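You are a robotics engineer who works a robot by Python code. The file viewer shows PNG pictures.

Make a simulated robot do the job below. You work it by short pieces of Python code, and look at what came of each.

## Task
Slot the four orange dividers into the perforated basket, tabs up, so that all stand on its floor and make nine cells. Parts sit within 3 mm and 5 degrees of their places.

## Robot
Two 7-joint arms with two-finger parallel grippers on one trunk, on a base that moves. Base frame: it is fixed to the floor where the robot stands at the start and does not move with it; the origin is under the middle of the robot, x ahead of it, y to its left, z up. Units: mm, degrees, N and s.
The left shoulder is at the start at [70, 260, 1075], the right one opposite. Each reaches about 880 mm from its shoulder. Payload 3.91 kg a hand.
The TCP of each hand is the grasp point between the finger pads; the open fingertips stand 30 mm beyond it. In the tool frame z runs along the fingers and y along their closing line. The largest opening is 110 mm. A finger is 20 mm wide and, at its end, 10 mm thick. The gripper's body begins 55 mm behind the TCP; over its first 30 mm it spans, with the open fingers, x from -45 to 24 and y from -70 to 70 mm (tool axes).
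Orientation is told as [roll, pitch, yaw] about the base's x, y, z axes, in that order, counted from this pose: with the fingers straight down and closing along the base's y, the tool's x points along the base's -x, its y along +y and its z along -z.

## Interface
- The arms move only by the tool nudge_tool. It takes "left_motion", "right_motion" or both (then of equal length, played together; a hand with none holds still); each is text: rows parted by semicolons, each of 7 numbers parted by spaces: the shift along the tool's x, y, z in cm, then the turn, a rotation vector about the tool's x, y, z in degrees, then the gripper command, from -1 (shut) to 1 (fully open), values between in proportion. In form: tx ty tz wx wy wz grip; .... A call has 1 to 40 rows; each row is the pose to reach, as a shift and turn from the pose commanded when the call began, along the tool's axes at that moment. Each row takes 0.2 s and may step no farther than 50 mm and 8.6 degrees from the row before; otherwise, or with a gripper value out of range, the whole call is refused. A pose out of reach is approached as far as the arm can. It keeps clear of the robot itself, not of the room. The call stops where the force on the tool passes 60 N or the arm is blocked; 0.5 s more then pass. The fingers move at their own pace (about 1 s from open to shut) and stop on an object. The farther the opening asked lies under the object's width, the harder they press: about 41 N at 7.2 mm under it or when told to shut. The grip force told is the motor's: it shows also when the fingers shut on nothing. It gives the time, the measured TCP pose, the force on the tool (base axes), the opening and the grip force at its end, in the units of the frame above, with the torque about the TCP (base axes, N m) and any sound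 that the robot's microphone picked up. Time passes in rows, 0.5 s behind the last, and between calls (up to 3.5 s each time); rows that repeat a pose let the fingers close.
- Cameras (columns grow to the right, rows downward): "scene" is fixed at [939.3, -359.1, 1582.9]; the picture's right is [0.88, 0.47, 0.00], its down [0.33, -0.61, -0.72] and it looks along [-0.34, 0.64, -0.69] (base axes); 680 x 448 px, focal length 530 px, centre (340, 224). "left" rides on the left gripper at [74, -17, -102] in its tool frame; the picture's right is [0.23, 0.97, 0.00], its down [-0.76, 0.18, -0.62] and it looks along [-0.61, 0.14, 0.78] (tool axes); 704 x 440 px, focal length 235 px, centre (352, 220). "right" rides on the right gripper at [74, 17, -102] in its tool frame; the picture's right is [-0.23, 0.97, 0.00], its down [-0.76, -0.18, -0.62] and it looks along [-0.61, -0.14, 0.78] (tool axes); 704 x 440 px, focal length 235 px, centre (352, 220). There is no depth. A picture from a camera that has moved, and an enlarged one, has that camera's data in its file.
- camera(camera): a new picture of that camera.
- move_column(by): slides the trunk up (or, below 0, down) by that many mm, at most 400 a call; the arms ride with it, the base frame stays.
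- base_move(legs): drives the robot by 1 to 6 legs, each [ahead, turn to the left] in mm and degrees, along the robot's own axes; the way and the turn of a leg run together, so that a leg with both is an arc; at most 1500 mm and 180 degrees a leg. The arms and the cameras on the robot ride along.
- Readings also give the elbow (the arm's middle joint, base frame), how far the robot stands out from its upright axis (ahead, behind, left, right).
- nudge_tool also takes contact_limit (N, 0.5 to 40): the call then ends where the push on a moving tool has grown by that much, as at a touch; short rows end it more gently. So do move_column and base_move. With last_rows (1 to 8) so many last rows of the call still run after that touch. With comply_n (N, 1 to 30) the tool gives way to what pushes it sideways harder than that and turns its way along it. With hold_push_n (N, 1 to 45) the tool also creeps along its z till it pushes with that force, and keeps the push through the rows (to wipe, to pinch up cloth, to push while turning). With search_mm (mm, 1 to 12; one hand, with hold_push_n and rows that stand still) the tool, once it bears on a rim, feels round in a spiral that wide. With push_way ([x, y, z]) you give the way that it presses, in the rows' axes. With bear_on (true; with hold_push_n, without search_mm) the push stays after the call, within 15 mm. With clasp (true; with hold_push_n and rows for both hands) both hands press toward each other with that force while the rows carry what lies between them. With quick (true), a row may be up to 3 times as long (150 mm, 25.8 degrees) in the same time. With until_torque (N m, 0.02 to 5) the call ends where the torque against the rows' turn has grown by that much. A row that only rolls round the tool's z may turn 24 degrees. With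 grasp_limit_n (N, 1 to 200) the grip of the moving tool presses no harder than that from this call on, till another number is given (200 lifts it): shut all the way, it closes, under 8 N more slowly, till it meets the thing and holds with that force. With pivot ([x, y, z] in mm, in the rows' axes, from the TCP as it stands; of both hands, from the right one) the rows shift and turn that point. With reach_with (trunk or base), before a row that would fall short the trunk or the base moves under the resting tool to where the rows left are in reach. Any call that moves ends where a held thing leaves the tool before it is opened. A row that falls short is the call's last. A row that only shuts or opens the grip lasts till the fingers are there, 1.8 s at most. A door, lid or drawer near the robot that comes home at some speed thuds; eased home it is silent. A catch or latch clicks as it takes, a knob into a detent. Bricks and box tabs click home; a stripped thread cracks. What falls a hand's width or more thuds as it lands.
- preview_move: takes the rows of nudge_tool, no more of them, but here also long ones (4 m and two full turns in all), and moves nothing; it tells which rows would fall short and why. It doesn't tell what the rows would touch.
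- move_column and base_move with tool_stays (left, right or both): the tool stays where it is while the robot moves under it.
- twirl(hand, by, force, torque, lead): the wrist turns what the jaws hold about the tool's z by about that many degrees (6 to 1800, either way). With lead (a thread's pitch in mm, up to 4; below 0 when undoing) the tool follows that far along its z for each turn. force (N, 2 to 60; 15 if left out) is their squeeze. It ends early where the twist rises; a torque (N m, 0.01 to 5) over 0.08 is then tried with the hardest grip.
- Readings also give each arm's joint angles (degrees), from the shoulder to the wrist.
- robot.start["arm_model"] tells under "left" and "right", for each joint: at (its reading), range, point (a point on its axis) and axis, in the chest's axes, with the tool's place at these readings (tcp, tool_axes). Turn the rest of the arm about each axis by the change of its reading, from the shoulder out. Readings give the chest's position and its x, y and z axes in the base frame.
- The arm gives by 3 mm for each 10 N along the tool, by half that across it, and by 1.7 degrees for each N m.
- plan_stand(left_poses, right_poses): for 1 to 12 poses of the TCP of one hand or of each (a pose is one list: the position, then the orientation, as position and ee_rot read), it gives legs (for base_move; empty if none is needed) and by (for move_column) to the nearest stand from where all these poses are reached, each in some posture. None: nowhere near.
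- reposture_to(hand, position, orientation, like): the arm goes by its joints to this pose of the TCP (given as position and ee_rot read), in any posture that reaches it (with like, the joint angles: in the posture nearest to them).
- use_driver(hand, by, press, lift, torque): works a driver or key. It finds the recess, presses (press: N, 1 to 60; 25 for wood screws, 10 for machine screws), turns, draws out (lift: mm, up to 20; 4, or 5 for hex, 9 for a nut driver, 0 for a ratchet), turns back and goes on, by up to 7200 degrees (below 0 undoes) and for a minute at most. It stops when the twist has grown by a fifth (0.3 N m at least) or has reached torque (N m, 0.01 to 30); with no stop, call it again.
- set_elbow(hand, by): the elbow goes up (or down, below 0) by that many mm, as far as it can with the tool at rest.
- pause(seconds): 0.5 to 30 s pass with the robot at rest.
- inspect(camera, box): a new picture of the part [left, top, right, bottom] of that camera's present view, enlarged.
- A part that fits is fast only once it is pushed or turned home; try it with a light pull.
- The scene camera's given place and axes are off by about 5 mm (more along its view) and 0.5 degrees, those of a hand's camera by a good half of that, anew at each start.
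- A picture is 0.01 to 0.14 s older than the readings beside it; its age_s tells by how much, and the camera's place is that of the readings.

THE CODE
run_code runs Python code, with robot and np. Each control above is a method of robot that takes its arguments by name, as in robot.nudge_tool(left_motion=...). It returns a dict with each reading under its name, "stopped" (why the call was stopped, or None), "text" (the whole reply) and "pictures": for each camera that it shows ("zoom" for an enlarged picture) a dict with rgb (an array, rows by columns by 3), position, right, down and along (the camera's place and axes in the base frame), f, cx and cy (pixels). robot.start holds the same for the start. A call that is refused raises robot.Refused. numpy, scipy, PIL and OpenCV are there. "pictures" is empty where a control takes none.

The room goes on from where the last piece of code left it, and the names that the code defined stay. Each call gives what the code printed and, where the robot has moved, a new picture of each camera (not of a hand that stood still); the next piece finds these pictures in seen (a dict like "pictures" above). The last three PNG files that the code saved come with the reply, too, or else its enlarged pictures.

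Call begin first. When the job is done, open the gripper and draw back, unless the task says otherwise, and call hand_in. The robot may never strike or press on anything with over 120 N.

Request:
begin()

```text
The code runs in /workdir/runs/start0.
time: 0.0
left_position: [541.1, 368.4, 1126.6]
left_ee_rot: [0.0, 0.0, 0.0]
left_wrist_force: [0.4, 0.1, -0.6]
left_moment: [-0.02, 0.03, -0.03]
left_finger_gap: 109.9
left_grasp_force: 0.1
left_joint angles: [145.7, 23.5, -144.5, 75.2, -83.6, 53.2, 119.6]
left_elbow: [289.4, 394.4, 1351.0]
right_position: [455.7, -36.4, 1122.5]
right_ee_rot: [0.0, 0.1, 0.0]
right_wrist_force: [-0.4, -0.3, -0.6]
right_moment: [0.02, 0.03, 0.0]
right_finger_gap: 109.9
right_grasp_force: 0.0
right_joint angles: [153.0, -0.4, -126.8, 94.2, -46.5, 60.3, -172.4]
right_elbow: [257.6, -229.7, 1402.6]
trunk travel left (down, up): [-585.0, 355.0]
robot x, y, heading: [-1.3, -2.1, 0.0]
stands out: [594.0, 284.0, 476.0, 329.0]
chest position: [-0.1, 0.5, 1074.5]
chest axes: [[1.0, 0.0, -0.0002], [0.0, 1.0, -0.0001], [0.0002, 0.0001, 1.0]]
at 0 s; pictures: scene, right, left
```

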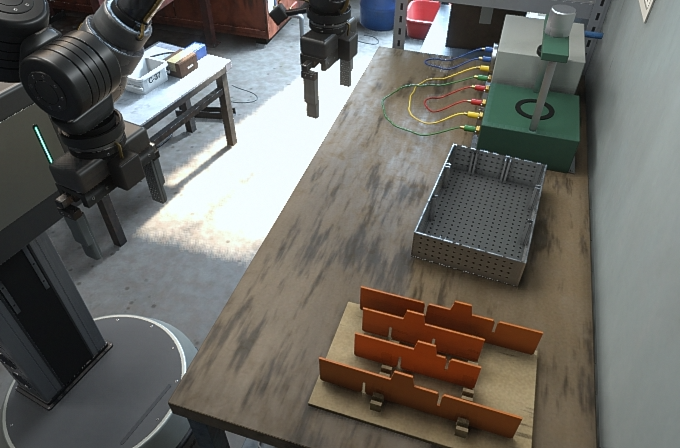

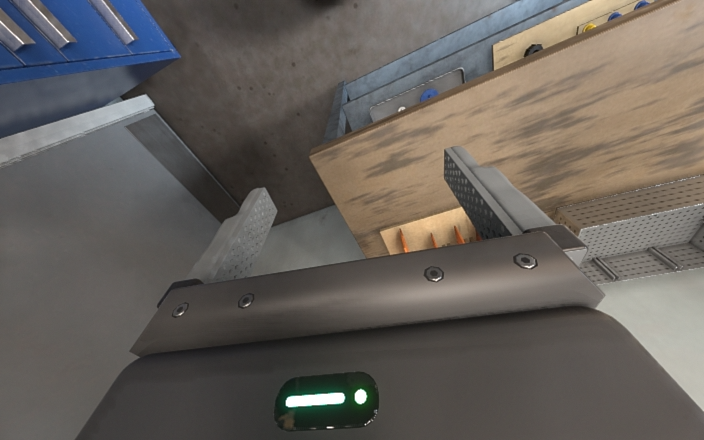

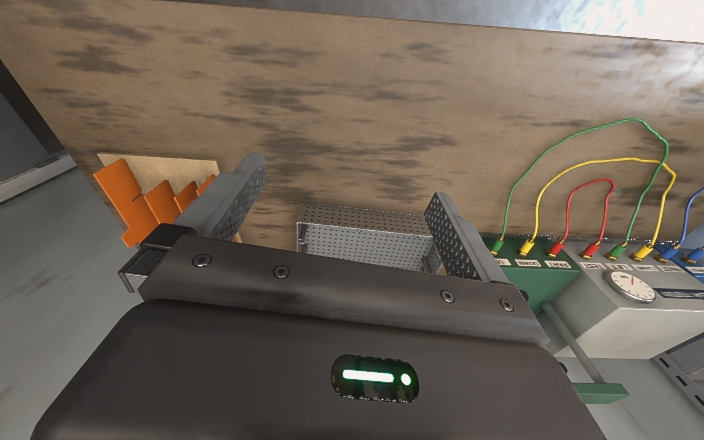

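```python
print(robot.start.keys())
print(robot.start['arm_model'])
for k,v in robot.start['pictures'].items():
    print(k,{a:b for a,b in v.items() if a!='rgb'})
r=robot.inspect(camera='scene',box=[300,270,560,448])
r=robot.inspect(camera='scene',box=[390,130,580,300])
```

```text
dict_keys(['stopped', 'text', 'time', 'left_position', 'left_ee_rot', 'left_wrist_force', 'left_moment', 'left_finger_gap', 'left_grasp_force', 'left_joint angles', 'left_elbow', 'right_position', 'right_ee_rot', 'right_wrist_force', 'right_moment', 'right_finger_gap', 'right_grasp_force', 'right_joint angles', 'right_elbow', 'trunk travel left (down, up)', 'robot x, y, heading', 'stands out', 'chest position', 'chest axes', 'pictures', 'arm_model'])
{'left': {'at': [145.69, 23.46, -144.51, 75.24, -83.65, 53.23, 119.58], 'range': [[-66.0, 170.0], [-23.0, 147.0], [-147.0, 147.0], [2.0, 144.0], [-84.0, 84.0], [-115.0, 115.0], [-172.0, 172.0]], 'point': [[69.8, 187.6, 0.1], [69.8, 260.0, 0.1], [128.5, 305.2, 86.1], [290.4, 394.1, 278.6], [510.3, 314.2, 288.1], [540.9, 368.3, 241.7], [540.9, 368.3, 186.7]], 'axis': [[0.0, -1.0, -0.0001], [-0.8261, -0.0001, 0.5636], [-0.517, -0.398, -0.7578], [0.2969, 0.747, -0.5948], [-0.2954, -0.5205, -0.8011], [-0.8696, 0.4937, -0.0001], [-0.0002, -0.0001, 1.0]], 'slides': [False, False, False, False, False, False, False], 'tcp': [541.0, 368.3, 51.7], 'tool_axes': [[-1.0, 0.0001, -0.0002], [0.0001, 1.0, 0.0001], [0.0002, 0.0001, -1.0]]}, 'right': {'at': [153.02, -0.44, -126.79, 94.17, -46.46, 60.3, -172.35], 'range': [[-66.0, 170.0], [-23.0, 147.0], [-147.0, 147.0], [2.0, 144.0], [-84.0, 84.0], [-115.0, 115.0], [-172.0, 172.0]], 'point': [[69.8, -187.9, 0.1], [69.8, -260.3, 0.1], [121.3, -259.4, 101.2], [257.9, -232.6, 328.7], [388.4, -45.3, 276.5], [455.1, -36.3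, 238.1], [455.1, -36.3, 183.1]], 'axis': [[0.0, -1.0, -0.0001], [0.8912, 0.0001, -0.4535], [0.4535, 0.0076, 0.8912], [-0.7159, 0.5988, 0.3592], [0.4909, 0.0658, 0.8687], [-0.1332, 0.9911, 0.0002], [0.0002, 0.0003, -1.0]], 'slides': [False, False, False, False, False, False, False], 'tcp': [455.2, -36.3, 48.1], 'tool_axes': [[-1.0, -0.0001, -0.0002], [-0.0001, 1.0, 0.0003], [0.0002, 0.0003, -1.0]]}}
scene {'position': array([ 939.3, -359.1, 1582.9]), 'right': array([0.8831, 0.4693, 0.    ]), 'down': array([ 0.3252, -0.6119, -0.721 ]), 'along': array([-0.3383,  0.6367, -0.693 ]), 'f': 530.4, 'cx': 340.0, 'cy': 224.0, 'age_s': 0.051}
right {'position': array([ 382.1,  -18.9, 1224.5]), 'right': array([2.277e-01, 9.738e-01, 4.000e-04]), 'down': array([ 0.7603, -0.178 ,  0.6247]), 'along': array([ 0.6085, -0.1419, -0.7808]), 'f': 235.4, 'cx': 352.0, 'cy': 220.0, 'age_s': 0.053}
left {'position': array([ 468.5,  350.2, 1229. ]), 'right': array([-2.265e-01,  9.741e-01,  1.000e-04]), 'down': array([0.7617, 0.177 , 0.6232]), 'along': array([ 0.607 ,  0.1413, -0.7821]), 'f': 235.4, 'cx': 352.0, 'cy': 220.0, 'age_s': 0.024}
at 0 s; pictures: 002_zoom.png, 003_zoom.png
```

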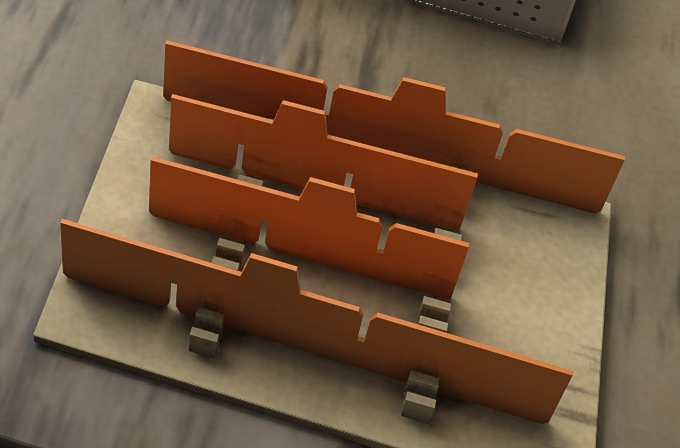

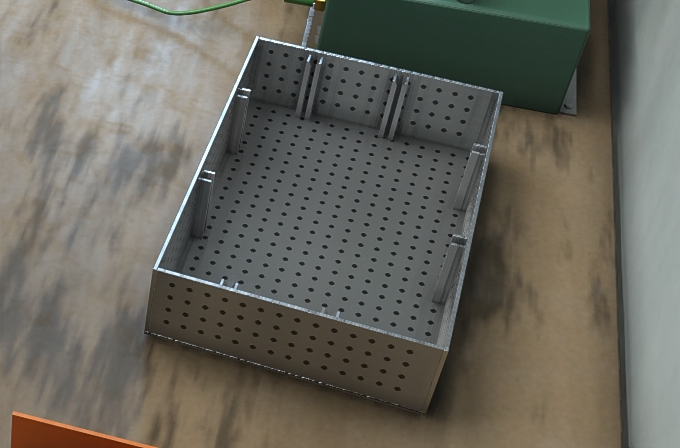

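```python
import numpy as np, cv2
from PIL import Image
from scipy.spatial.transform import Rotation as Rot
np.set_printoptions(precision=2,suppress=True,linewidth=150)
def ray(p,u,v):
    d=np.array(p['along'])+(u-p['cx'])/p['f']*np.array(p['right'])+(v-p['cy'])/p['f']*np.array(p['down'])
    return np.array(p['position'],float),d/np.linalg.norm(d)
def onz(p,u,v,z):
    o,d=ray(p,u,v); return o+d*(z-o[2])/d[2]
def proj(p,X):
    X=np.array(X,float)-p['position']
    z=X@p['along']
    return np.stack([p['cx']+p['f']*(X@p['right'])/z,p['cy']+p['f']*(X@p['down'])/z],-1)
def tri(*obs):
    A=np.zeros((3,3));b=np.zeros(3)
    for p,u,v in obs:
        o,d=ray(p,u,v);M=np.eye(3)-np.outer(d,d);A+=M;b+=M@o
    X=np.linalg.solve(A,b)
    return X,[np.round(proj(p,X)-[u,v],1) for p,u,v in obs]
P0=robot.start['pictures']
S,L,Rr=P0['scene'],P0['left'],P0['right']
print('table corner',tri((S,170,403),(Rr,309,155)))
print('board corner',tri((S,308,403),(Rr,380,231),(L,96,153)))
print('board corner2',tri((S,349,302),(L,217,161)))
print('basket corner top',tri((S,414,231),(L,298,223)))
print('basket corner bot',tri((S,412,255),(L,304,207)))
r=robot.inspect(camera='scene',box=[310,280,440,420])
r=robot.inspect(camera='scene',box=[420,295,560,440])
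r=robot.inspect(camera='left',box=[280,180,480,300])
```

```text
table corner (array([ 528.89, -132.53,  829.86]), [array([ 1.2, -0.5]), array([-1. , -0.3])])
board corner (array([720.22, -38.45, 845.05]), [array([ 3.1, -1.3]), array([-1., -0.]), array([-1.6, -1.8])])
board corner2 (array([688.2 , 157.81, 843.64]), [array([ 2.9, -0.7]), array([-2. , -2.7])])
basket corner top (array([739.62, 313.65, 908.41]), [array([ 2.7, -1.7]), array([-1.7, -2.9])])
basket corner bot (array([744.72, 313.55, 848.89]), [array([ 4.1, -2.3]), array([-2.3, -3.9])])
at 0 s; pictures: 004_zoom.png, 005_zoom.png, 006_zoom.png
```

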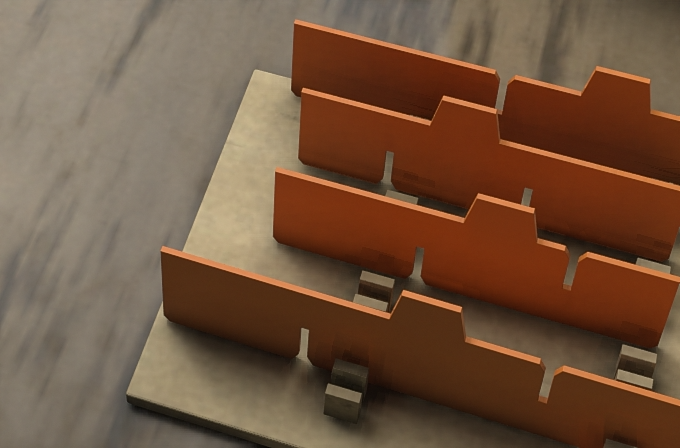

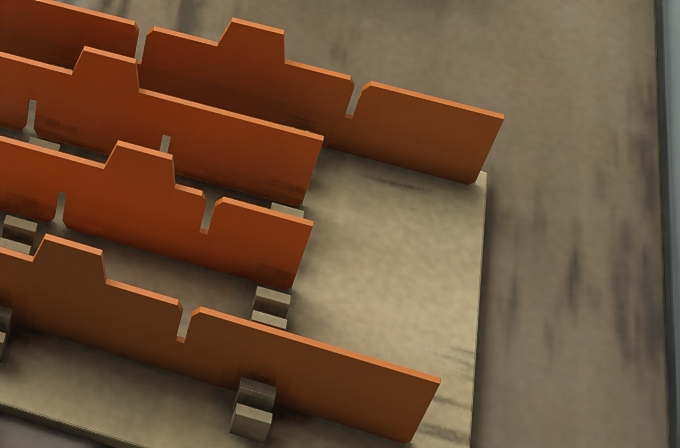

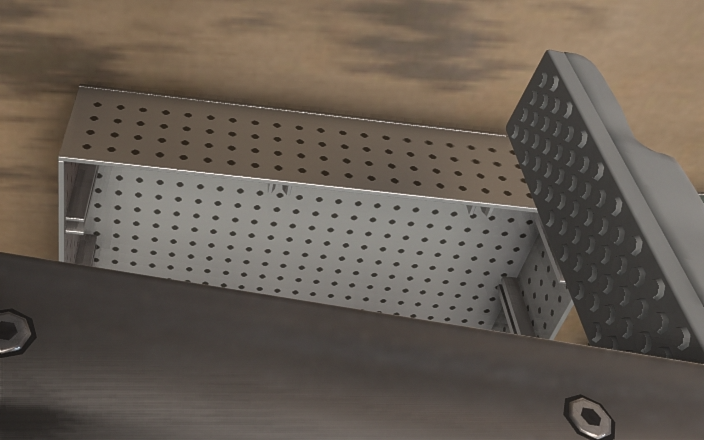

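```python
def z2s(box,u,v,W=680,H=448):
    return None
zt=838
for n,(u,v) in dict(t1=(170,403),t2=(378,48),w1=(592,300),w2=(596,440),w3=(583,100),g1=(577,172),b1=(412,255),b2=(519,286)).items(): print(n,onz(S,u,v,zt))
for n,(u,v) in dict(b1=(414,231),b2=(526,262),b3=(546,165),b4=(454,144)).items(): print(n,onz(S,u,v,903))
for n,(u,v) in dict(L1a=(361,287),L1b=(543,332),S1a=(363,308),S1b=(485,339),S2a=(355,333),S2b=(481,366),L2a=(320,358),L2b=(522,418)).items(): print(n,onz(S,u,v,900))
print(robot.plan_stand(right_poses=[[830,0,930,0,0,10],[830,130,930,0,0,10],[830,450,930,0,0,10],[830,450,1030,0,0,100]]))
```

```text
t1 [ 532.3  -136.52  838.  ]
t2 [ 310.65 1074.65  838.  ]
w1 [1058.91  363.05  838.  ]
w2 [1105.68  104.49  838.  ]
w3 [ 925.47 1053.83  838.  ]
g1 [968.52 725.83 838.  ]
b1 [737.24 314.37 838.  ]
b2 [937.14 334.31 838.  ]
b1 [735.29 312.66 903.  ]
b2 [934.45 332.47 903.  ]
b3 [904.36 625.07 903.  ]
b4 [709.42 606.62 903.  ]
L1a [707.14 151.87 900.  ]
L1b [992.89 203.38 900.  ]
S1a [729.06 114.8  900.  ]
S1b [918.1  149.32 900.  ]
S2a [739.18  66.49 900.  ]
S2b [926.6  101.53 900.  ]
L2a [713.44   3.29 900.  ]
L2b [999.02  50.57 900.  ]
{'stopped': None, 'text': 'legs: [[0.0, 56.3], [270.4, 0.0], [0.0, 3.7]]\nby: 0.0', 'legs': [[0.0, 56.3], [270.4, 0.0], [0.0, 3.7]], 'by': 0.0, 'pictures': {}}
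at 0 s; pictures: scene
```

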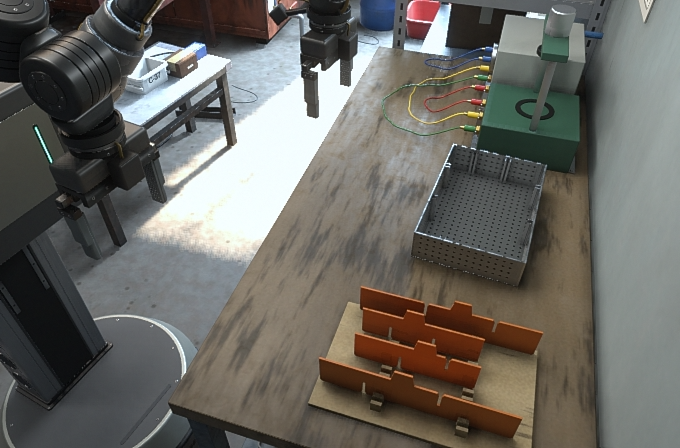

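```python
from scipy.optimize import least_squares
AM=robot.start['arm_model']
R0=np.diag([-1.,1,-1])
def rpy2R(rpy): return Rot.from_euler('xyz',rpy,degrees=True).as_matrix()@R0
def R2rpy(R): return Rot.from_matrix(R@R0.T).as_euler('xyz',degrees=True)
def fk(h,q,pts=False):
    m=AM[h];R=np.eye(3);t=np.zeros(3);P=[]
    for i in range(7):
        a=np.array(m['axis'][i]);a=a/np.linalg.norm(a);p=np.array(m['point'][i])
        P.append(R@p+t)
        Ri=Rot.from_rotvec(a*np.radians(q[i]-m['at'][i])).as_matrix()
        t=t+R@(p-Ri@p);R=R@Ri
    out=(R@np.array(m['tcp'])+t,R@np.array(m['tool_axes']).T)
    return out+(np.array(P),) if pts else out
def Rz(a): return Rot.from_euler('z',a,degrees=True).as_matrix()
def ik(h,pos,R,stand,q0):
    x,y,hd,zc=stand
    p=Rz(-hd)@(np.array(pos)-[x,y,zc]);Rt=Rz(-hd)@R
    rg=np.array(AM[h]['range']);mid=rg.mean(1);hw=(rg[:,1]-rg[:,0])/2
    def f(q):
        a,b=fk(h,q)
        return np.r_[a-p,300*Rot.from_matrix(b@Rt.T).as_rotvec(),2*((q-mid)/hw)**3]
    s=least_squares(f,np.clip(q0,rg[:,0]+1,rg[:,1]-1),bounds=(rg[:,0],rg[:,1]),max_nfev=60)
    return s.x,np.linalg.norm(s.fun[:6]),np.min(hw-abs(s.x-mid))
import time
t0=time.time()
for stand in [(125,330,55,1150),(135,260,70,1150),(125,330,55,1250)]:
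  print(stand)
  for pos,yaw in [((856,27,940),10),((850,178,940),10),((850,178,1050),10),((790,466,900),95),((790,466,900),-85),((855,472,1000),95),((855,472,1000),-85),((817,518,900),5),((817,518,900),185),((856,27,940),190)]:
    best=None
    for q0 in [AM['right']['at'],[40,40,0,70,0,0,0],[90,60,-80,70,0,60,0]]:
        r=ik('right',pos,rpy2R([0,0,yaw]),stand,np.array(q0,float))
        if best is None or (r[1]>2,-r[2])<(best[1]>2,-best[2]): best=r
    el=Rz(stand[2])@fk('right',best[0],True)[2][3]+[stand[0],stand[1],stand[3]]
    print(pos,yaw,best[0].round(),round(best[1],1),round(best[2]),el.round())
print(time.time()-t0)
print(onz(S,233,145,0),onz(S,196,360,100),onz(S,100,316,150))
```

```text
(125, 330, 55, 1150)
(856, 27, 940) 10 [ 120.   85. -147.  118.  -84.  -26. -172.] 273.1 0 [ 719.   70. 1153.]
(850, 178, 940) 10 [  17.   30.   58.   98.    0. -115.  -17.] 140.0 0 [614. 208. 854.]
(850, 178, 1050) 10 [ 149.   69. -147.  120.  -84.    8. -172.] 209.6 0 [ 720.  121. 1268.]
(790, 466, 900) 95 [ 115.   57. -127.   99.  -72.   11.   90.] 0.0 12 [ 750.  241. 1229.]
(790, 466, 900) -85 [ 115.   57. -127.   99.  -72.   11.  -90.] 0.0 12 [ 749.  241. 1230.]
(855, 472, 1000) 95 [ 128.   49. -138.   80.  -76.   27.   74.] 0.0 8 [ 728.  266. 1295.]
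(855, 472, 1000) -85 [ 128.   48. -139.   80.  -76.   27. -105.] 0.0 8 [ 728.  267. 1296.]
(817, 518, 900) 5 [  39.   15.   17.   83.    0. -115.   28.] 91.1 0 [608. 385. 886.]
(817, 518, 900) 185 [ 111.   48. -127.   85.  -71.   16.   -5.] 0.0 13 [ 744.  299. 1231.]
(856, 27, 940) 190 [ 16. 122. -64.  90. -45.  31. -55.] 0.0 25 [ 634.   17. 1323.]
(135, 260, 70, 1150)
(856, 27, 940) 10 [  52.  123.  -70.  139.  -84.  -11. -172.] 204.0 0 [ 672.   -4. 1269.]
(850, 178, 940) 10 [   7.   27.   76.  106.    0. -115.  -17.] 151.2 0 [607. 210. 831.]
(850, 178, 1050) 10 [ -57.  145. -110.  101.   84.   26. -172.] 2.8 0 [ 713.  377. 1319.]
(790, 466, 900) 95 [-37. 122.   8. 107. -51.  15. 100.] 0.0 25 [ 752.  268. 1297.]
(790, 466, 900) -85 [114.   8. 117. 106.  55.  14. -48.] 0.0 29 [ 594.  535. 1286.]
(855, 472, 1000) 95 [-29. 129.   3.  91. -57.  33.  88.] 0.0 18 [ 727.  272. 1345.]
(855, 472, 1000) -85 [-29. 130.   2.  91. -56.  33. -92.] 0.0 17 [ 726.  273. 1347.]
(817, 518, 900) 5 [ 127.   59. -147.   95.  -64.   14. -172.] 18.4 0 [ 763.  301. 1254.]
(817, 518, 900) 185 [ 116.   64. -128.   90.  -76.   11.   -2.] 0.0 8 [ 774.  290. 1216.]
(856, 27, 940) 190 [ 33. 132. -89.  97. -39.  29. -51.] 0.0 15 [ 646.   15. 1341.]
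(125, 330, 55, 1250)
(856, 27, 940) 10 [ 114.   89. -147.  121.  -84.  -33. -172.] 234.2 0 [ 708.   49. 1237.]
(850, 178, 940) 10 [  14.   24.   59.   96.    0. -115.  -17.] 76.1 0 [581. 212. 930.]
(850, 178, 1050) 10 [  18.   30.   57.   97.    0. -115.  -17.] 146.0 0 [618. 207. 957.]
(790, 466, 900) 95 [  95.   57. -116.   93.  -68.    1.   86.] 0.0 16 [ 758.  251. 1255.]
(790, 466, 900) -85 [  95.   57. -117.   93.  -67.    1.  -94.] 0.0 17 [ 758.  251. 1256.]
(855, 472, 1000) 95 [ 112.   53. -128.   81.  -72.   16.   76.] 0.0 12 [ 750.  265. 1324.]
(855, 472, 1000) -85 [ 112.   53. -128.   81.  -72.   16. -104.] 0.0 12 [ 749.  266. 1325.]
(817, 518, 900) 5 [  32.   12.   19.   84.    0. -115.   28.] 28.0 0 [579. 366. 954.]
(817, 518, 900) 185 [  94.   48. -117.   79.  -67.    7.   -9.] 0.0 17 [ 751.  309. 1255.]
(856, 27, 940) 190 [ 13. 112. -69.  87. -35.  24. -52.] 0.0 35 [ 666.   18. 1363.]
9.425636053085327
[-587.59 1352.34    0.  ] [103.7  236.16 100.  ] [-254.38  198.27  150.  ]
at 0 s; pictures: none, as the robot has not moved
```

```python
r=robot.move_column(by=160);print(r['text'])
r=robot.base_move(legs=[[0,70.5],[350,0],[0,-15.5]]);print(r['text'])
```

```text
time: 2.6
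left_position: [541.2, 369.3, 1285.3]
left_ee_rot: [0.0, 0.1, 0.0]
left_wrist_force: [0.1, -1.0, -0.2]
left_moment: [-0.01, 0.03, 0.0]
left_finger_gap: 109.9
left_grasp_force: 0.0
left_joint angles: [145.6, 23.5, -144.5, 75.3, -83.7, 53.2, 119.6]
left_elbow: [291.5, 394.6, 1511.5]
right_position: [456.8, -35.8, 1283.7]
right_ee_rot: [0.0, 0.1, 0.0]
right_wrist_force: [-0.4, 0.4, 0.3]
right_moment: [-0.01, 0.02, 0.02]
right_finger_gap: 109.9
right_grasp_force: 0.1
right_joint angles: [153.0, -0.5, -126.9, 94.1, -46.3, 60.3, -172.3]
right_elbow: [256.9, -232.9, 1564.6]
trunk travel left (down, up): [-745.0, 195.0]
robot x, y, heading: [-1.3, -2.1, 0.0]
stands out: [594.0, 284.0, 476.0, 328.0]
chest position: [0.3, 0.1, 1234.3]
chest axes: [[1.0, 0.0, -0.0005], [0.0, 1.0, -0.0002], [0.0005, 0.0002, 1.0]]
time: 9.4
left_position: [115.3, 981.5, 1285.8]
left_ee_rot: [0.1, -0.1, 55.5]
left_wrist_force: [0.0, -0.9, 0.3]
left_moment: [-0.02, 0.04, -0.01]
left_finger_gap: 109.9
left_grasp_force: 0.0
left_joint angles: [145.6, 23.5, -144.4, 75.1, -83.9, 53.1, 119.4]
left_elbow: [-45.6, 787.1, 1512.6]
right_position: [400.7, 681.9, 1282.5]
right_ee_rot: [0.0, 0.0, 55.6]
right_wrist_force: [-1.3, -0.2, -0.1]
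right_moment: [0.0, -0.04, 0.02]
right_finger_gap: 109.9
right_grasp_force: 0.0
right_joint angles: [153.1, -0.5, -126.9, 94.1, -46.3, 60.4, -172.3]
right_elbow: [452.5, 405.5, 1564.8]
trunk travel left (down, up): [-745.0, 195.0]
robot x, y, heading: [116.6, 324.0, 55.4]
stands out: [594.0, 284.0, 476.0, 328.0]
chest position: [113.3, 327.1, 1234.1]
chest axes: [[0.5653, 0.8249, -0.0001], [-0.8249, 0.5653, -0.0005], [-0.0004, 0.0004, 1.0]]
at 9 s; pictures: scene, right, left
```

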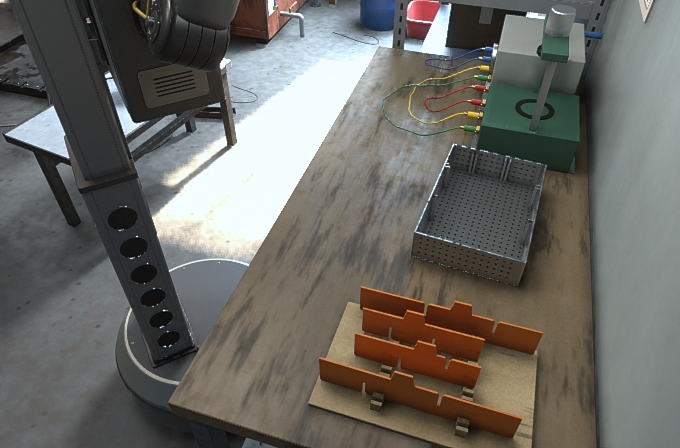

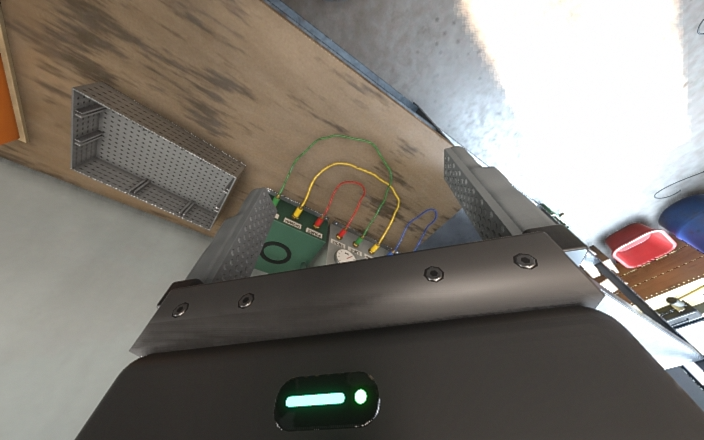

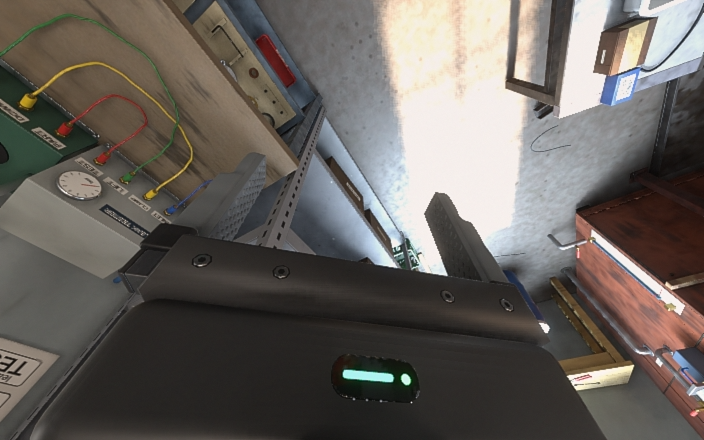

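```python
ST={'r':r}
GR={'left':1.0,'right':1.0}
def pose(h,r=None):
    r=r or ST['r']; return np.array(r[h+'_position'],float),rpy2R(r[h+'_ee_rot'])
def rows_for(R_start,dps,dRs,grips):
    out=[]
    for dp,dR,g in zip(dps,dRs,grips):
        t=R_start.T@dp/10; w=R_start.T@np.degrees(dR)
        out.append(' '.join('%.4f'%x for x in [*t,*w,g]))
    return '; '.join(out)
def brief(r,h):
    print('t',r['time'],h,'p',r[h+'_position'],'rot',r[h+'_ee_rot'],'F',r[h+'_wrist_force'],'M',r[h+'_moment'],'gap',r[h+'_finger_gap'],'gf',r[h+'_grasp_force'],'stop',r['stopped'])
    extra=[l for l in r['text'].split('\n') if not any(l.startswith(k) for k in ['time','left_','right_','trunk','robot x','stands','chest'])]
    if extra: print(extra)
def rel(h,dp=(0,0,0),dw=(0,0,0),g=None,step=25,astep=6,hold=0,preview=False,quiet=False,**kw):
    p,R=pose(h);dp=np.array(dp,float);dw=np.radians(np.array(dw,float))
    if g is None: g=GR[h]
    n=int(max(1,np.ceil(np.linalg.norm(dp)/step),np.ceil(np.degrees(np.linalg.norm(dw))/astep)))
    n=min(n,40-hold)
    s=list(np.arange(1,n+1)/n)+[1]*hold
    txt=rows_for(R,[dp*a for a in s],[dw*a for a in s],[g]*len(s))
    if preview:
        q=robot.preview_move(**{h+'_motion':txt});print(q['text']);return q
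    r=robot.nudge_tool(**{h+'_motion':txt},**kw);ST['r']=r;GR[h]=g
    if not quiet: brief(r,h)
    return r
def goto(h,pos,rpy=None,R=None,**kw):
    p,Rc=pose(h)
    if R is None: R=Rc if rpy is None else rpy2R(rpy)
    dw=np.degrees(Rot.from_matrix(R@Rc.T).as_rotvec())
    return rel(h,np.array(pos,float)-p,dw,**kw)
def joints(h): print(ST['r'][h+'_joint angles'],ST['r'][h+'_elbow'])
goto('right',[700,450,1200],[0,0,185],preview=True)
```

```text
right hand would fall short: row 3, 4, 5, 6, 7, 8, 9, 10, 11, 12, 13, 14, 15, 16, 17, 18, 19, 20, 21, 22 (row 3: joint 3, 7 at its end (1 is at the shoulder); short by 16.0 mm and 5.0 degrees; another posture of the arm reaches the last pose; with reach_with the robot looks for a place from which the rows are in reach)
at 9 s; pictures: scene
```

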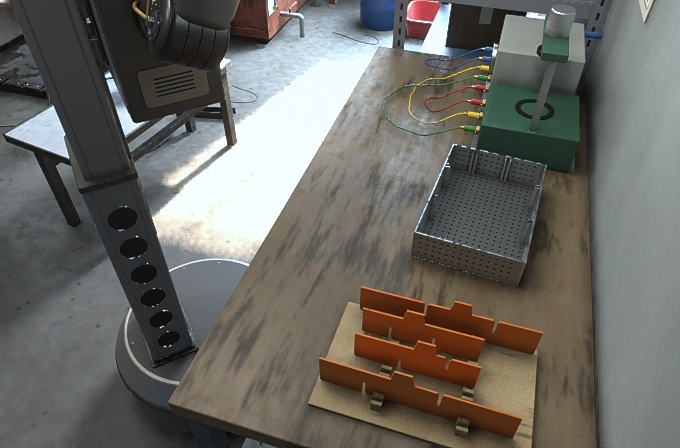

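```python
q=goto('right',[720,460,1180],[0,0,-85],preview=True)
if 'fall short' not in q['text']:
    goto('right',[720,460,1180],[0,0,-85]);joints('right')
```

```text
every row is in reach
t 14.8 right p [720.8, 458.4, 1180.9] rot [-0.3, 0.1, -85.2] F [-1.7, 0.5, -0.3] M [0.04, -0.02, 0.0] gap 109.9 gf 0.0 stop None
["right joints allow a turn about the tool's z of: [250.0, -90.0]"]
[149.1, 47.9, -139.5, 107.8, -79.1, 33.9, -82.7] [680.4, 216.7, 1454.5]
at 15 s; pictures: scene, right
```

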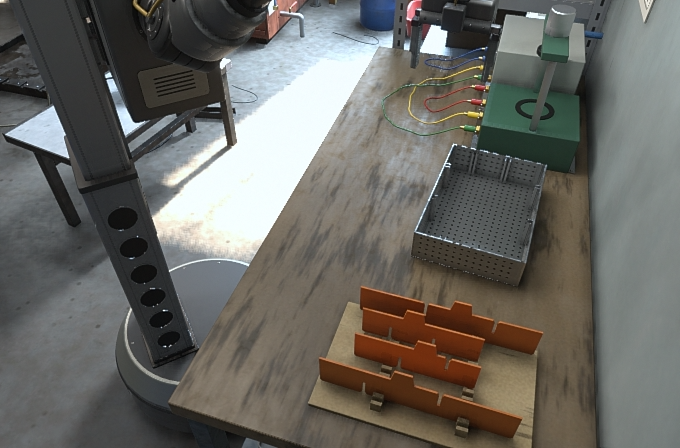

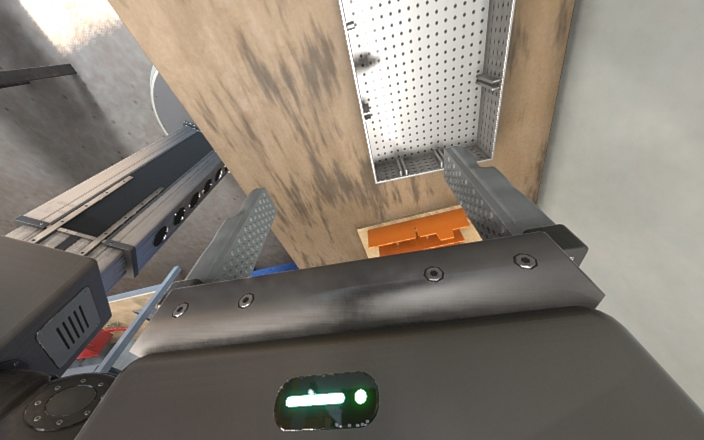

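```python
PICS={}
def snap(name,cam,box=None,save=False):
    if box is None: q=robot.camera(camera=cam);p=q['pictures'][cam]
    else: q=robot.inspect(camera=cam,box=list(box));p=q['pictures']['zoom']
    p=dict(p);p['cam']=cam
    if cam!='scene': p['tcp']=pose(cam)
    PICS[name]=p
    if save: Image.fromarray(p['rgb']).save(name+'.png')
    return p
goto('right',[830,465,1080],[0,0,-175]);joints('right')
p=snap('bA','right');
p=snap('bAz','right',[170,0,530,225],True)
print({a:b for a,b in p.items() if a!='rgb'},p['rgb'].shape)
```

```text
t 18.3 right p [830.6, 467.0, 1080.0] rot [-0.1, 0.0, -175.0] F [0.4, 0.5, -0.1] M [0.01, 0.0, 0.02] gap 109.9 gf 0.0 stop None
["right joints allow a turn about the tool's z of: [180.0, -160.0]"]
[129.6, 50.6, -138.9, 85.3, -75.6, 25.0, -12.1] [717.7, 254.3, 1380.6]
{'position': array([ 905.6,  456.2, 1180.7]), 'right': array([-0.14, -0.99, -0.  ]), 'down': array([-0.78,  0.11,  0.62]), 'along': array([-0.62,  0.09, -0.78]), 'f': 460.3, 'cx': 355.9, 'cy': 430.2, 'age_s': 0.049, 'cam': 'right', 'tcp': (array([ 830.6,  467. , 1080. ]), array([[ 1.  ,  0.09, -0.  ],
       [ 0.09, -1.  ,  0.  ],
       [ 0.  , -0.  , -1.  ]]))} (440, 704, 3)
at 18 s; pictures: scene, right, bAz.png
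```

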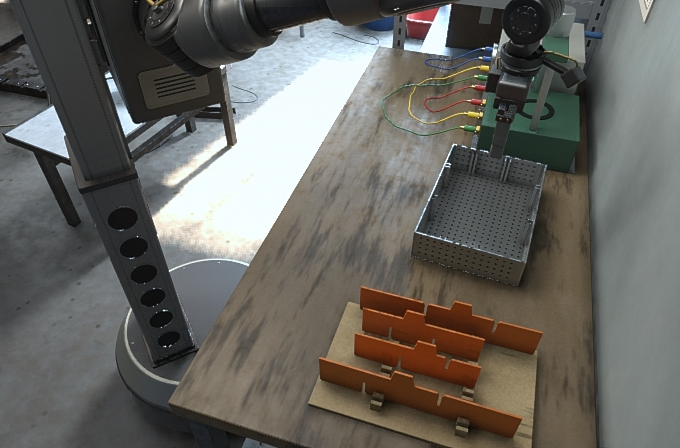

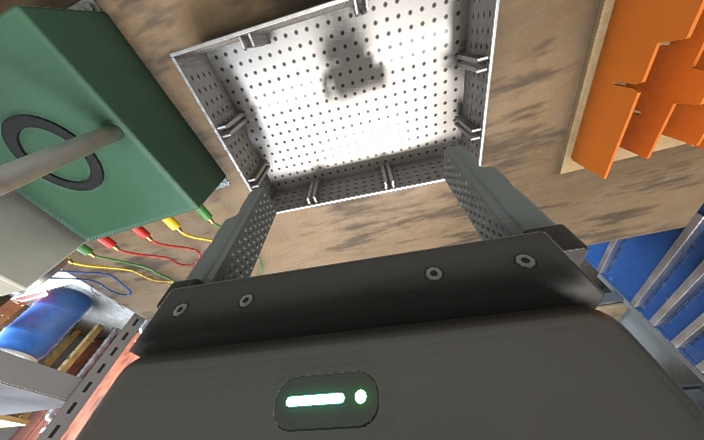

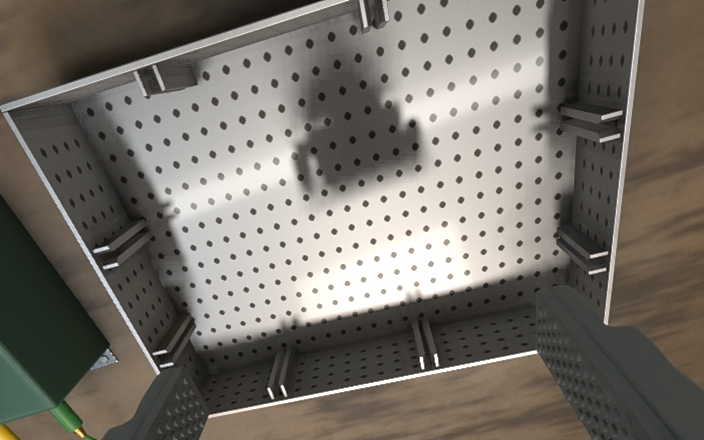

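```python
def mosaic(name,cam,box,k=4,save=False):
    W,H=(680,448) if cam=='scene' else (704,440)
    tw,th=W//k,H//k
    nx=int(np.ceil((box[2]-box[0])/tw));ny=int(np.ceil((box[3]-box[1])/th))
    x0=int(max(0,min(box[0],W-nx*tw)));y0=int(max(0,min(box[1],H-ny*th)))
    big=np.zeros((ny*H,nx*W,3),np.uint8);base=None
    for j in range(ny):
        for i in range(nx):
            p=robot.inspect(camera=cam,box=[x0+i*tw,y0+j*th,x0+(i+1)*tw,y0+(j+1)*th])['pictures']['zoom']
            if base is None: base=dict(p)
            else:
                assert abs(p['cx']+i*W-base['cx'])<0.3 and abs(p['cy']+j*H-base['cy'])<0.3,(p['cx'],p['cy'],base['cx'],base['cy'])
            big[j*H:(j+1)*H,i*W:(i+1)*W]=p['rgb']
    base['rgb']=big;base['cam']=cam
    if cam!='scene': base['tcp']=pose(cam)
    PICS[name]=base
    if save: Image.fromarray(big).save(name+'.png')
    return base
t0=time.time()
p=mosaic('A','right',[160,0,510,220],4,True);print(time.time()-t0,p['f'],p['cx'],p['cy'],p['rgb'].shape)
```

```text
3.0466690063476562 941.6 768.0 880.0 (880, 1408, 3)
at 18 s; pictures: A.png
```

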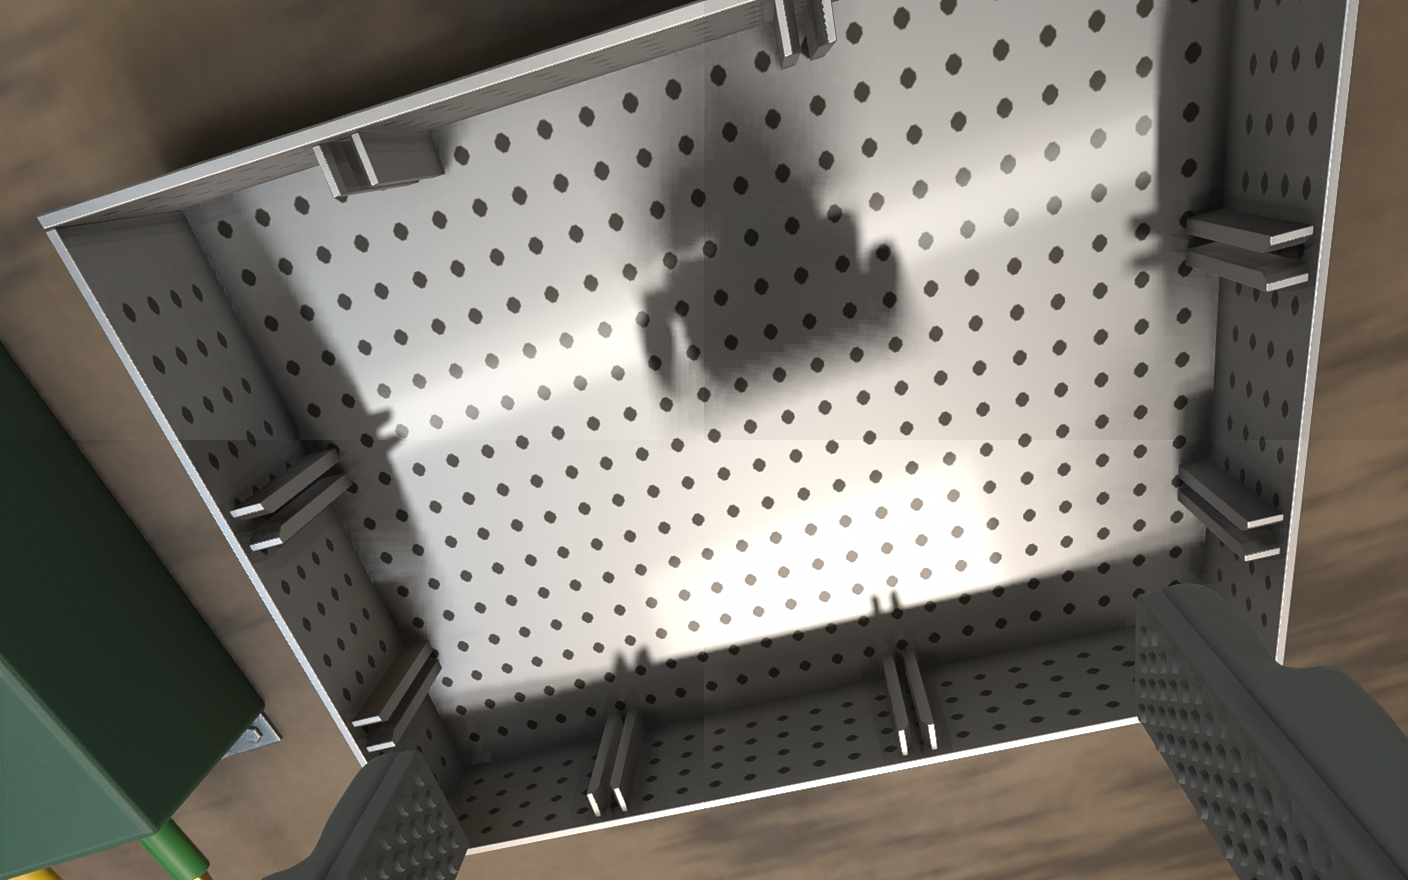

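```python
goto('right',[825,420,1070],[0,0,-265+30]);joints('right')
mosaic('B','right',[0,0,704,220],4)
goto('right',[825,400,1070],[0,0,-265]);joints('right')
mosaic('C','right',[0,0,704,220],4,True)
goto('right',[850,465,1020],[0,0,-175]);joints('right')
mosaic('D','right',[0,0,704,220],4,True)
goto('right',[825,500,1040],[0,0,-130]);joints('right')
mosaic('E','right',[0,0,704,220],4)
goto('right',[815,510,1040],[0,0,-85]);joints('right')
mosaic('F','right',[0,0,704,220],4,True)
```

```text
t 20.8 right p [825.8, 419.3, 1071.5] rot [-0.2, 0.3, 125.2] F [-0.5, 0.2, -0.5] M [0.0, -0.06, -0.01] gap 109.9 gf 0.0 stop None
["right joints allow a turn about the tool's z of: [120.0, -220.0]"]
[130.0, 60.0, -132.6, 92.0, -82.8, 18.1, 46.4] [727.5, 201.8, 1352.8]
t 22.3 right p [824.1, 398.9, 1068.8] rot [-0.1, -0.1, 95.1] F [-0.8, -0.4, 0.4] M [0.01, 0.01, 0.02] gap 109.9 gf 0.0 stop None
["right joints allow a turn about the tool's z of: [90.0, -250.0]"]
[131.0, 63.4, -131.8, 94.1, -84.8, 16.6, 75.5] [727.8, 184.0, 1342.7]
t 25.9 right p [849.4, 466.8, 1020.0] rot [0.1, -0.2, -175.0] F [-0.7, 0.1, -0.7] M [0.0, 0.01, 0.02] gap 109.9 gf 0.1 stop None
["right joints allow a turn about the tool's z of: [190.0, -160.0]"]
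[120.0, 52.0, -135.7, 80.8, -72.1, 21.1, -14.6] [733.0, 263.4, 1338.1]
t 27.8 right p [824.9, 499.6, 1039.4] rot [0.3, -0.1, -130.2] F [0.1, 0.8, -0.1] M [0.01, -0.01, 0.01] gap 109.9 gf 0.1 stop None
["right joints allow a turn about the tool's z of: [230.0, -120.0]"]
[121.6, 47.8, -135.3, 83.3, -72.0, 22.7, -53.5] [724.5, 284.8, 1355.5]
t 29.9 right p [817.0, 509.3, 1039.8] rot [-0.1, 0.0, -84.9] F [-0.5, -0.3, 0.5] M [-0.03, 0.01, -0.04] gap 109.9 gf 0.1 stop None
["right joints allow a turn about the tool's z of: [270.0, -80.0]"]
[122.2, 46.3, -136.7, 84.5, -69.9, 23.7, -96.2] [722.0, 293.7, 1361.8]
at 30 s; pictures: scene, right
```

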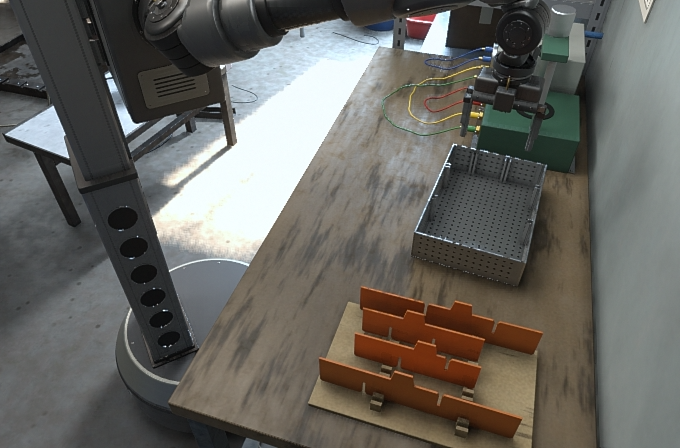

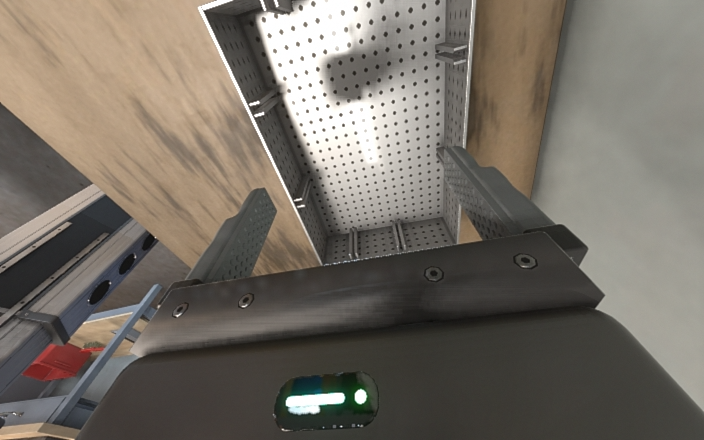

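```python
def ortho(p,O,ex,ey,xr,yr,s=3):
    xs=np.arange(xr[0],xr[1],1/s)+0.5/s;ys=np.arange(yr[1],yr[0],-1/s)-0.5/s
    X=np.array(O,float)+xs[None,:,None]*np.array(ex)+ys[:,None,None]*np.array(ey)
    uv=proj(p,X)-0.5
    return cv2.remap(p['rgb'],uv[...,0].astype(np.float32),uv[...,1].astype(np.float32),cv2.INTER_LINEAR)
def show(name,img):
    Image.fromarray(img).save(name+'.png')
mosaic('Sb','scene',[400,130,570,300],6) if False else None
Rb=Rz(5.3)
ims=[ortho(PICS[k],[822,469,842],Rb[:,0],Rb[:,1],(-115,115),(-165,165),2) for k in 'ABCDEF']
show('o',np.vstack([np.hstack(ims[:3]),np.hstack(ims[3:])]))
```

```text
at 30 s; pictures: o.png
```

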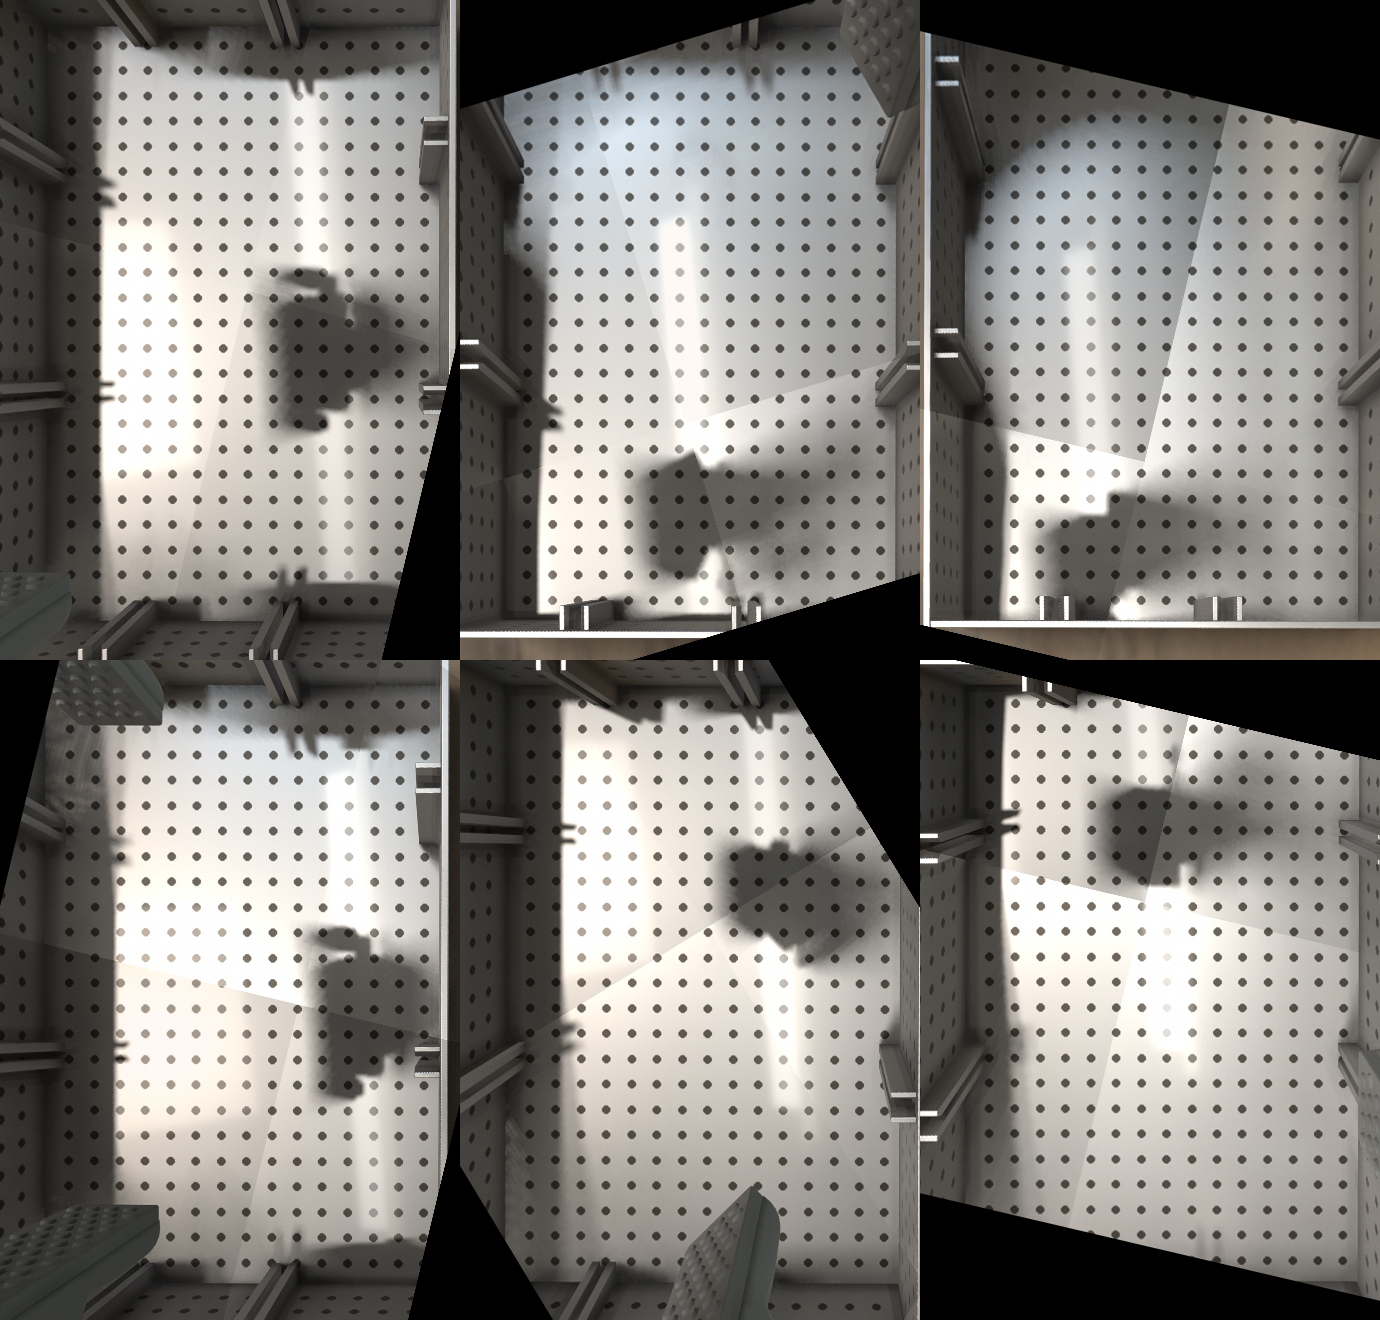

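```python
from scipy import ndimage as ndi
BK=dict(O=np.array([822,469,842.])+Rb@[9.3,3.3,0],R=Rb.copy(),px=12.6,py=12.6)
def holes(p,O=None,R=None,tol=4.0,s=4):
    O=BK['O'] if O is None else O;R=BK['R'] if R is None else R
    im=ortho(p,O,R[:,0],R[:,1],(-100,100),(-150,150),s).astype(np.float32)
    g=im.mean(2);g=cv2.GaussianBlur(g,(0,0),0.8)
    bg=cv2.morphologyEx(g,cv2.MORPH_CLOSE,cv2.getStructuringElement(cv2.MORPH_ELLIPSE,(8*s+1,8*s+1)))
    c=(bg-g)/(bg+5)
    mx=cv2.dilate(cv2.GaussianBlur(c,(0,0),2),np.ones((7*s,7*s),np.uint8))
    m=(c>0.5*mx)&(mx>0.12)
    lab,n=ndi.label(m);out=[]
    for k,sl in enumerate(ndi.find_objects(lab)):
        yy,xx=np.nonzero(lab[sl]==k+1);a=len(xx)/s/s
        if not 9<a<24: continue
        ev=np.linalg.eigvalsh(np.cov(xx,yy))
        if ev[1]/ev[0]>1.4: continue
        x=-100+(xx.mean()+sl[1].start+.5)/s;y=150-(yy.mean()+sl[0].start+.5)/s
        i=round(x/BK['px']);j=round(y/BK['py'])
        if abs(i)>7 or abs(j)>11 or np.hypot(x-i*BK['px'],y-j*BK['py'])>tol: continue
        uv=proj(p,O+R@[x,y,0]);out.append([i,j,*uv])
    return np.array(out)
def camR(p): 
    M=np.array([p['right'],p['down'],p['along']]).T
    u,_,vt=np.linalg.svd(M);return u@vt
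def setcam(p,C,Rc):
    q=dict(p);q['position']=np.array(C);q['right'],q['down'],q['along']=Rc[:,0],Rc[:,1],Rc[:,2];return q
def rv(w): return Rot.from_rotvec(np.radians(w)).as_matrix()
def adj(p,x):
    Rc=camR(p);return setcam(p,p['position']+Rc@x[:3],Rc@rv(x[3:6]))
def pnp(p,H,O=None,R=None):
    O=BK['O'] if O is None else O;R=BK['R'] if R is None else R
    X=O+np.c_[H[:,0]*BK['px'],H[:,1]*BK['py'],0*H[:,0]]@R.T
    s=least_squares(lambda x:(proj(adj(p,x),X)-H[:,2:]).ravel(),np.zeros(6),loss='soft_l1',f_scale=0.4)
    return adj(p,s.x),s.x,np.median(abs(s.fun))
HH={}
for k in 'ABCDEF':
    HH[k]=holes(PICS[k]);q,x,e=pnp(PICS[k],HH[k]);print(k,len(HH[k]),x,e)
keys=list('ABCDEF')
def ba(keys):
    def f(x):
        O=x[:3];R=Rz(x[3]);he=x[6:12];res=[]
        for n,k in enumerate(keys):
            p=PICS[k];d=x[12+6*n:18+6*n];H=HH[k]
            q=adj(p,he);T=p['tcp'][0];dR=rv(d[3:])
            q=setcam(q,T+dR@(q['position']-T)+d[:3],dR@camR(q))
            X=O+np.c_[H[:,0]*x[4],H[:,1]*x[5],0*H[:,0]]@R.T
            e=(proj(q,X)-H[:,2:]).ravel()/0.3
            res+= [np.sign(e)*np.sqrt(2*(np.sqrt(1+e*e)-1)),d[:3]/0.5,d[3:]/0.12]
        res+=[he[:3]/3,he[3:]/0.4]
        return np.concatenate(res)
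    x0=np.r_[BK['O'],5.3,12.6,12.6,np.zeros(6+6*len(keys))]
    s=least_squares(f,x0);cov=np.linalg.inv(s.jac.T@s.jac)
    return s.x,np.sqrt(np.diag(cov))
x,sd=ba(keys);print(x[:12],sd[:12]);print(x[12:].reshape(-1,6));print('%.4f %.4f'%(x[4],x[5]))
```

```text
A 310 [-0.53 -1.29 -0.27 -0.18  0.13 -0.04] 0.2732216127350853
B 317 [-1.85 -1.3  -0.31 -0.1   0.04 -0.12] 0.2348014469629618
C 298 [-0.94 -1.69  1.17 -0.13  0.02 -0.14] 0.2325397007686547
D 314 [-0.92 -2.04  1.36 -0.15  0.17 -0.12] 0.28243975418217815
E 308 [-0.03 -1.56  1.31 -0.14  0.15 -0.18] 0.2526656812175361
F 298 [-0.12 -0.55  1.42 -0.08  0.23 -0.04] 0.2659104064647977
[829.89 473.43 848.06   5.17  12.41  12.42  -0.48   1.23   0.86  -0.13   0.04  -0.  ] [0.33 0.31 3.81 0.35 0.1  0.1  0.77 2.   2.42 0.05 0.22 0.28]
[[ 0.21 -0.03  0.62 -0.03  0.02 -0.05]
 [ 0.77 -0.1   0.6   0.03 -0.08 -0.04]
 [-0.66  0.19 -0.75  0.02 -0.08 -0.04]
 [-0.35  0.25 -0.31 -0.01 -0.01  0.04]
 [ 0.06 -0.13 -0.28 -0.    0.    0.07]
 [ 0.03 -0.14  0.14  0.   -0.12  0.01]]
12.4150 12.4223
at 30 s; pictures: none, as the robot has not moved
```

```python
def view(name,pos,R,box=[0,0,704,220]):
    goto('right',pos,R=R,quiet=True);print(name,ST['r']['right_position'],ST['r']['right_ee_rot'],ST['r']['stopped'])
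    mosaic(name,'right',box,4);HH[name]=holes(PICS[name]);print(len(HH[name]))
view('G',[820,520,1180],rpy2R([0,0,-100]))
view('H',[830,470,1170],rpy2R([0,0,-175]))
view('I',[760,470,1060],rv([0,-25,0])@rpy2R([0,0,-175]))
view('J',[835,470,975],rpy2R([0,0,-175]))
view('K',[820,400,1030],rv([22,0,0])@rpy2R([0,0,-175]))
keys=list('ABCDEFGHIJK')
x,sd=ba(keys);print(x[:12],sd[:12]);print(x[12:].reshape(-1,6));print('%.4f %.4f'%(x[4],x[5]))
```

```text
G [819.3, 518.8, 1181.6] [0.4, 0.3, -99.9] None
326
H [829.9, 470.8, 1168.1] [-0.2, -0.5, -175.1] None
320
I [759.3, 469.7, 1062.4] [2.2, 24.8, -174.7] None
321
J [835.4, 469.2, 972.0] [0.1, 0.4, -174.8] None
69
K [822.4, 400.2, 1028.2] [-21.9, 1.6, -175.3] None
102
[830.52 473.29 841.95   5.1   12.41  12.41  -0.61  -2.58   6.22  -0.14   0.14  -0.15] [0.23 0.23 0.92 0.16 0.03 0.03 0.38 0.61 0.99 0.04 0.1  0.13]
[[ 1.13 -0.13  0.86 -0.04  0.   -0.29]
 [ 1.47 -0.46  0.86  0.01 -0.08 -0.28]
 [-0.12 -0.24 -0.49  0.   -0.07 -0.28]
 [ 0.63  0.16 -0.04 -0.03 -0.02 -0.2 ]
 [ 0.91  0.01 -0.02  0.   -0.02 -0.17]
 [ 0.66  0.04  0.41  0.02 -0.14 -0.23]
 [-0.22  0.37  0.13  0.02 -0.11 -0.31]
 [ 0.87 -0.81 -0.8   0.04 -0.09 -0.19]
 [-0.74  0.18  0.23 -0.03 -0.1  -0.33]
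 [-4.56 -0.53 -0.48  0.17  0.07  1.08]
 [ 0.05  1.47 -0.63  0.1  -0.19  1.2 ]]
12.4084 12.4147
at 39 s; pictures: scene, right, 113_zoom.png, 114_zoom.png, 115_zoom.png
```

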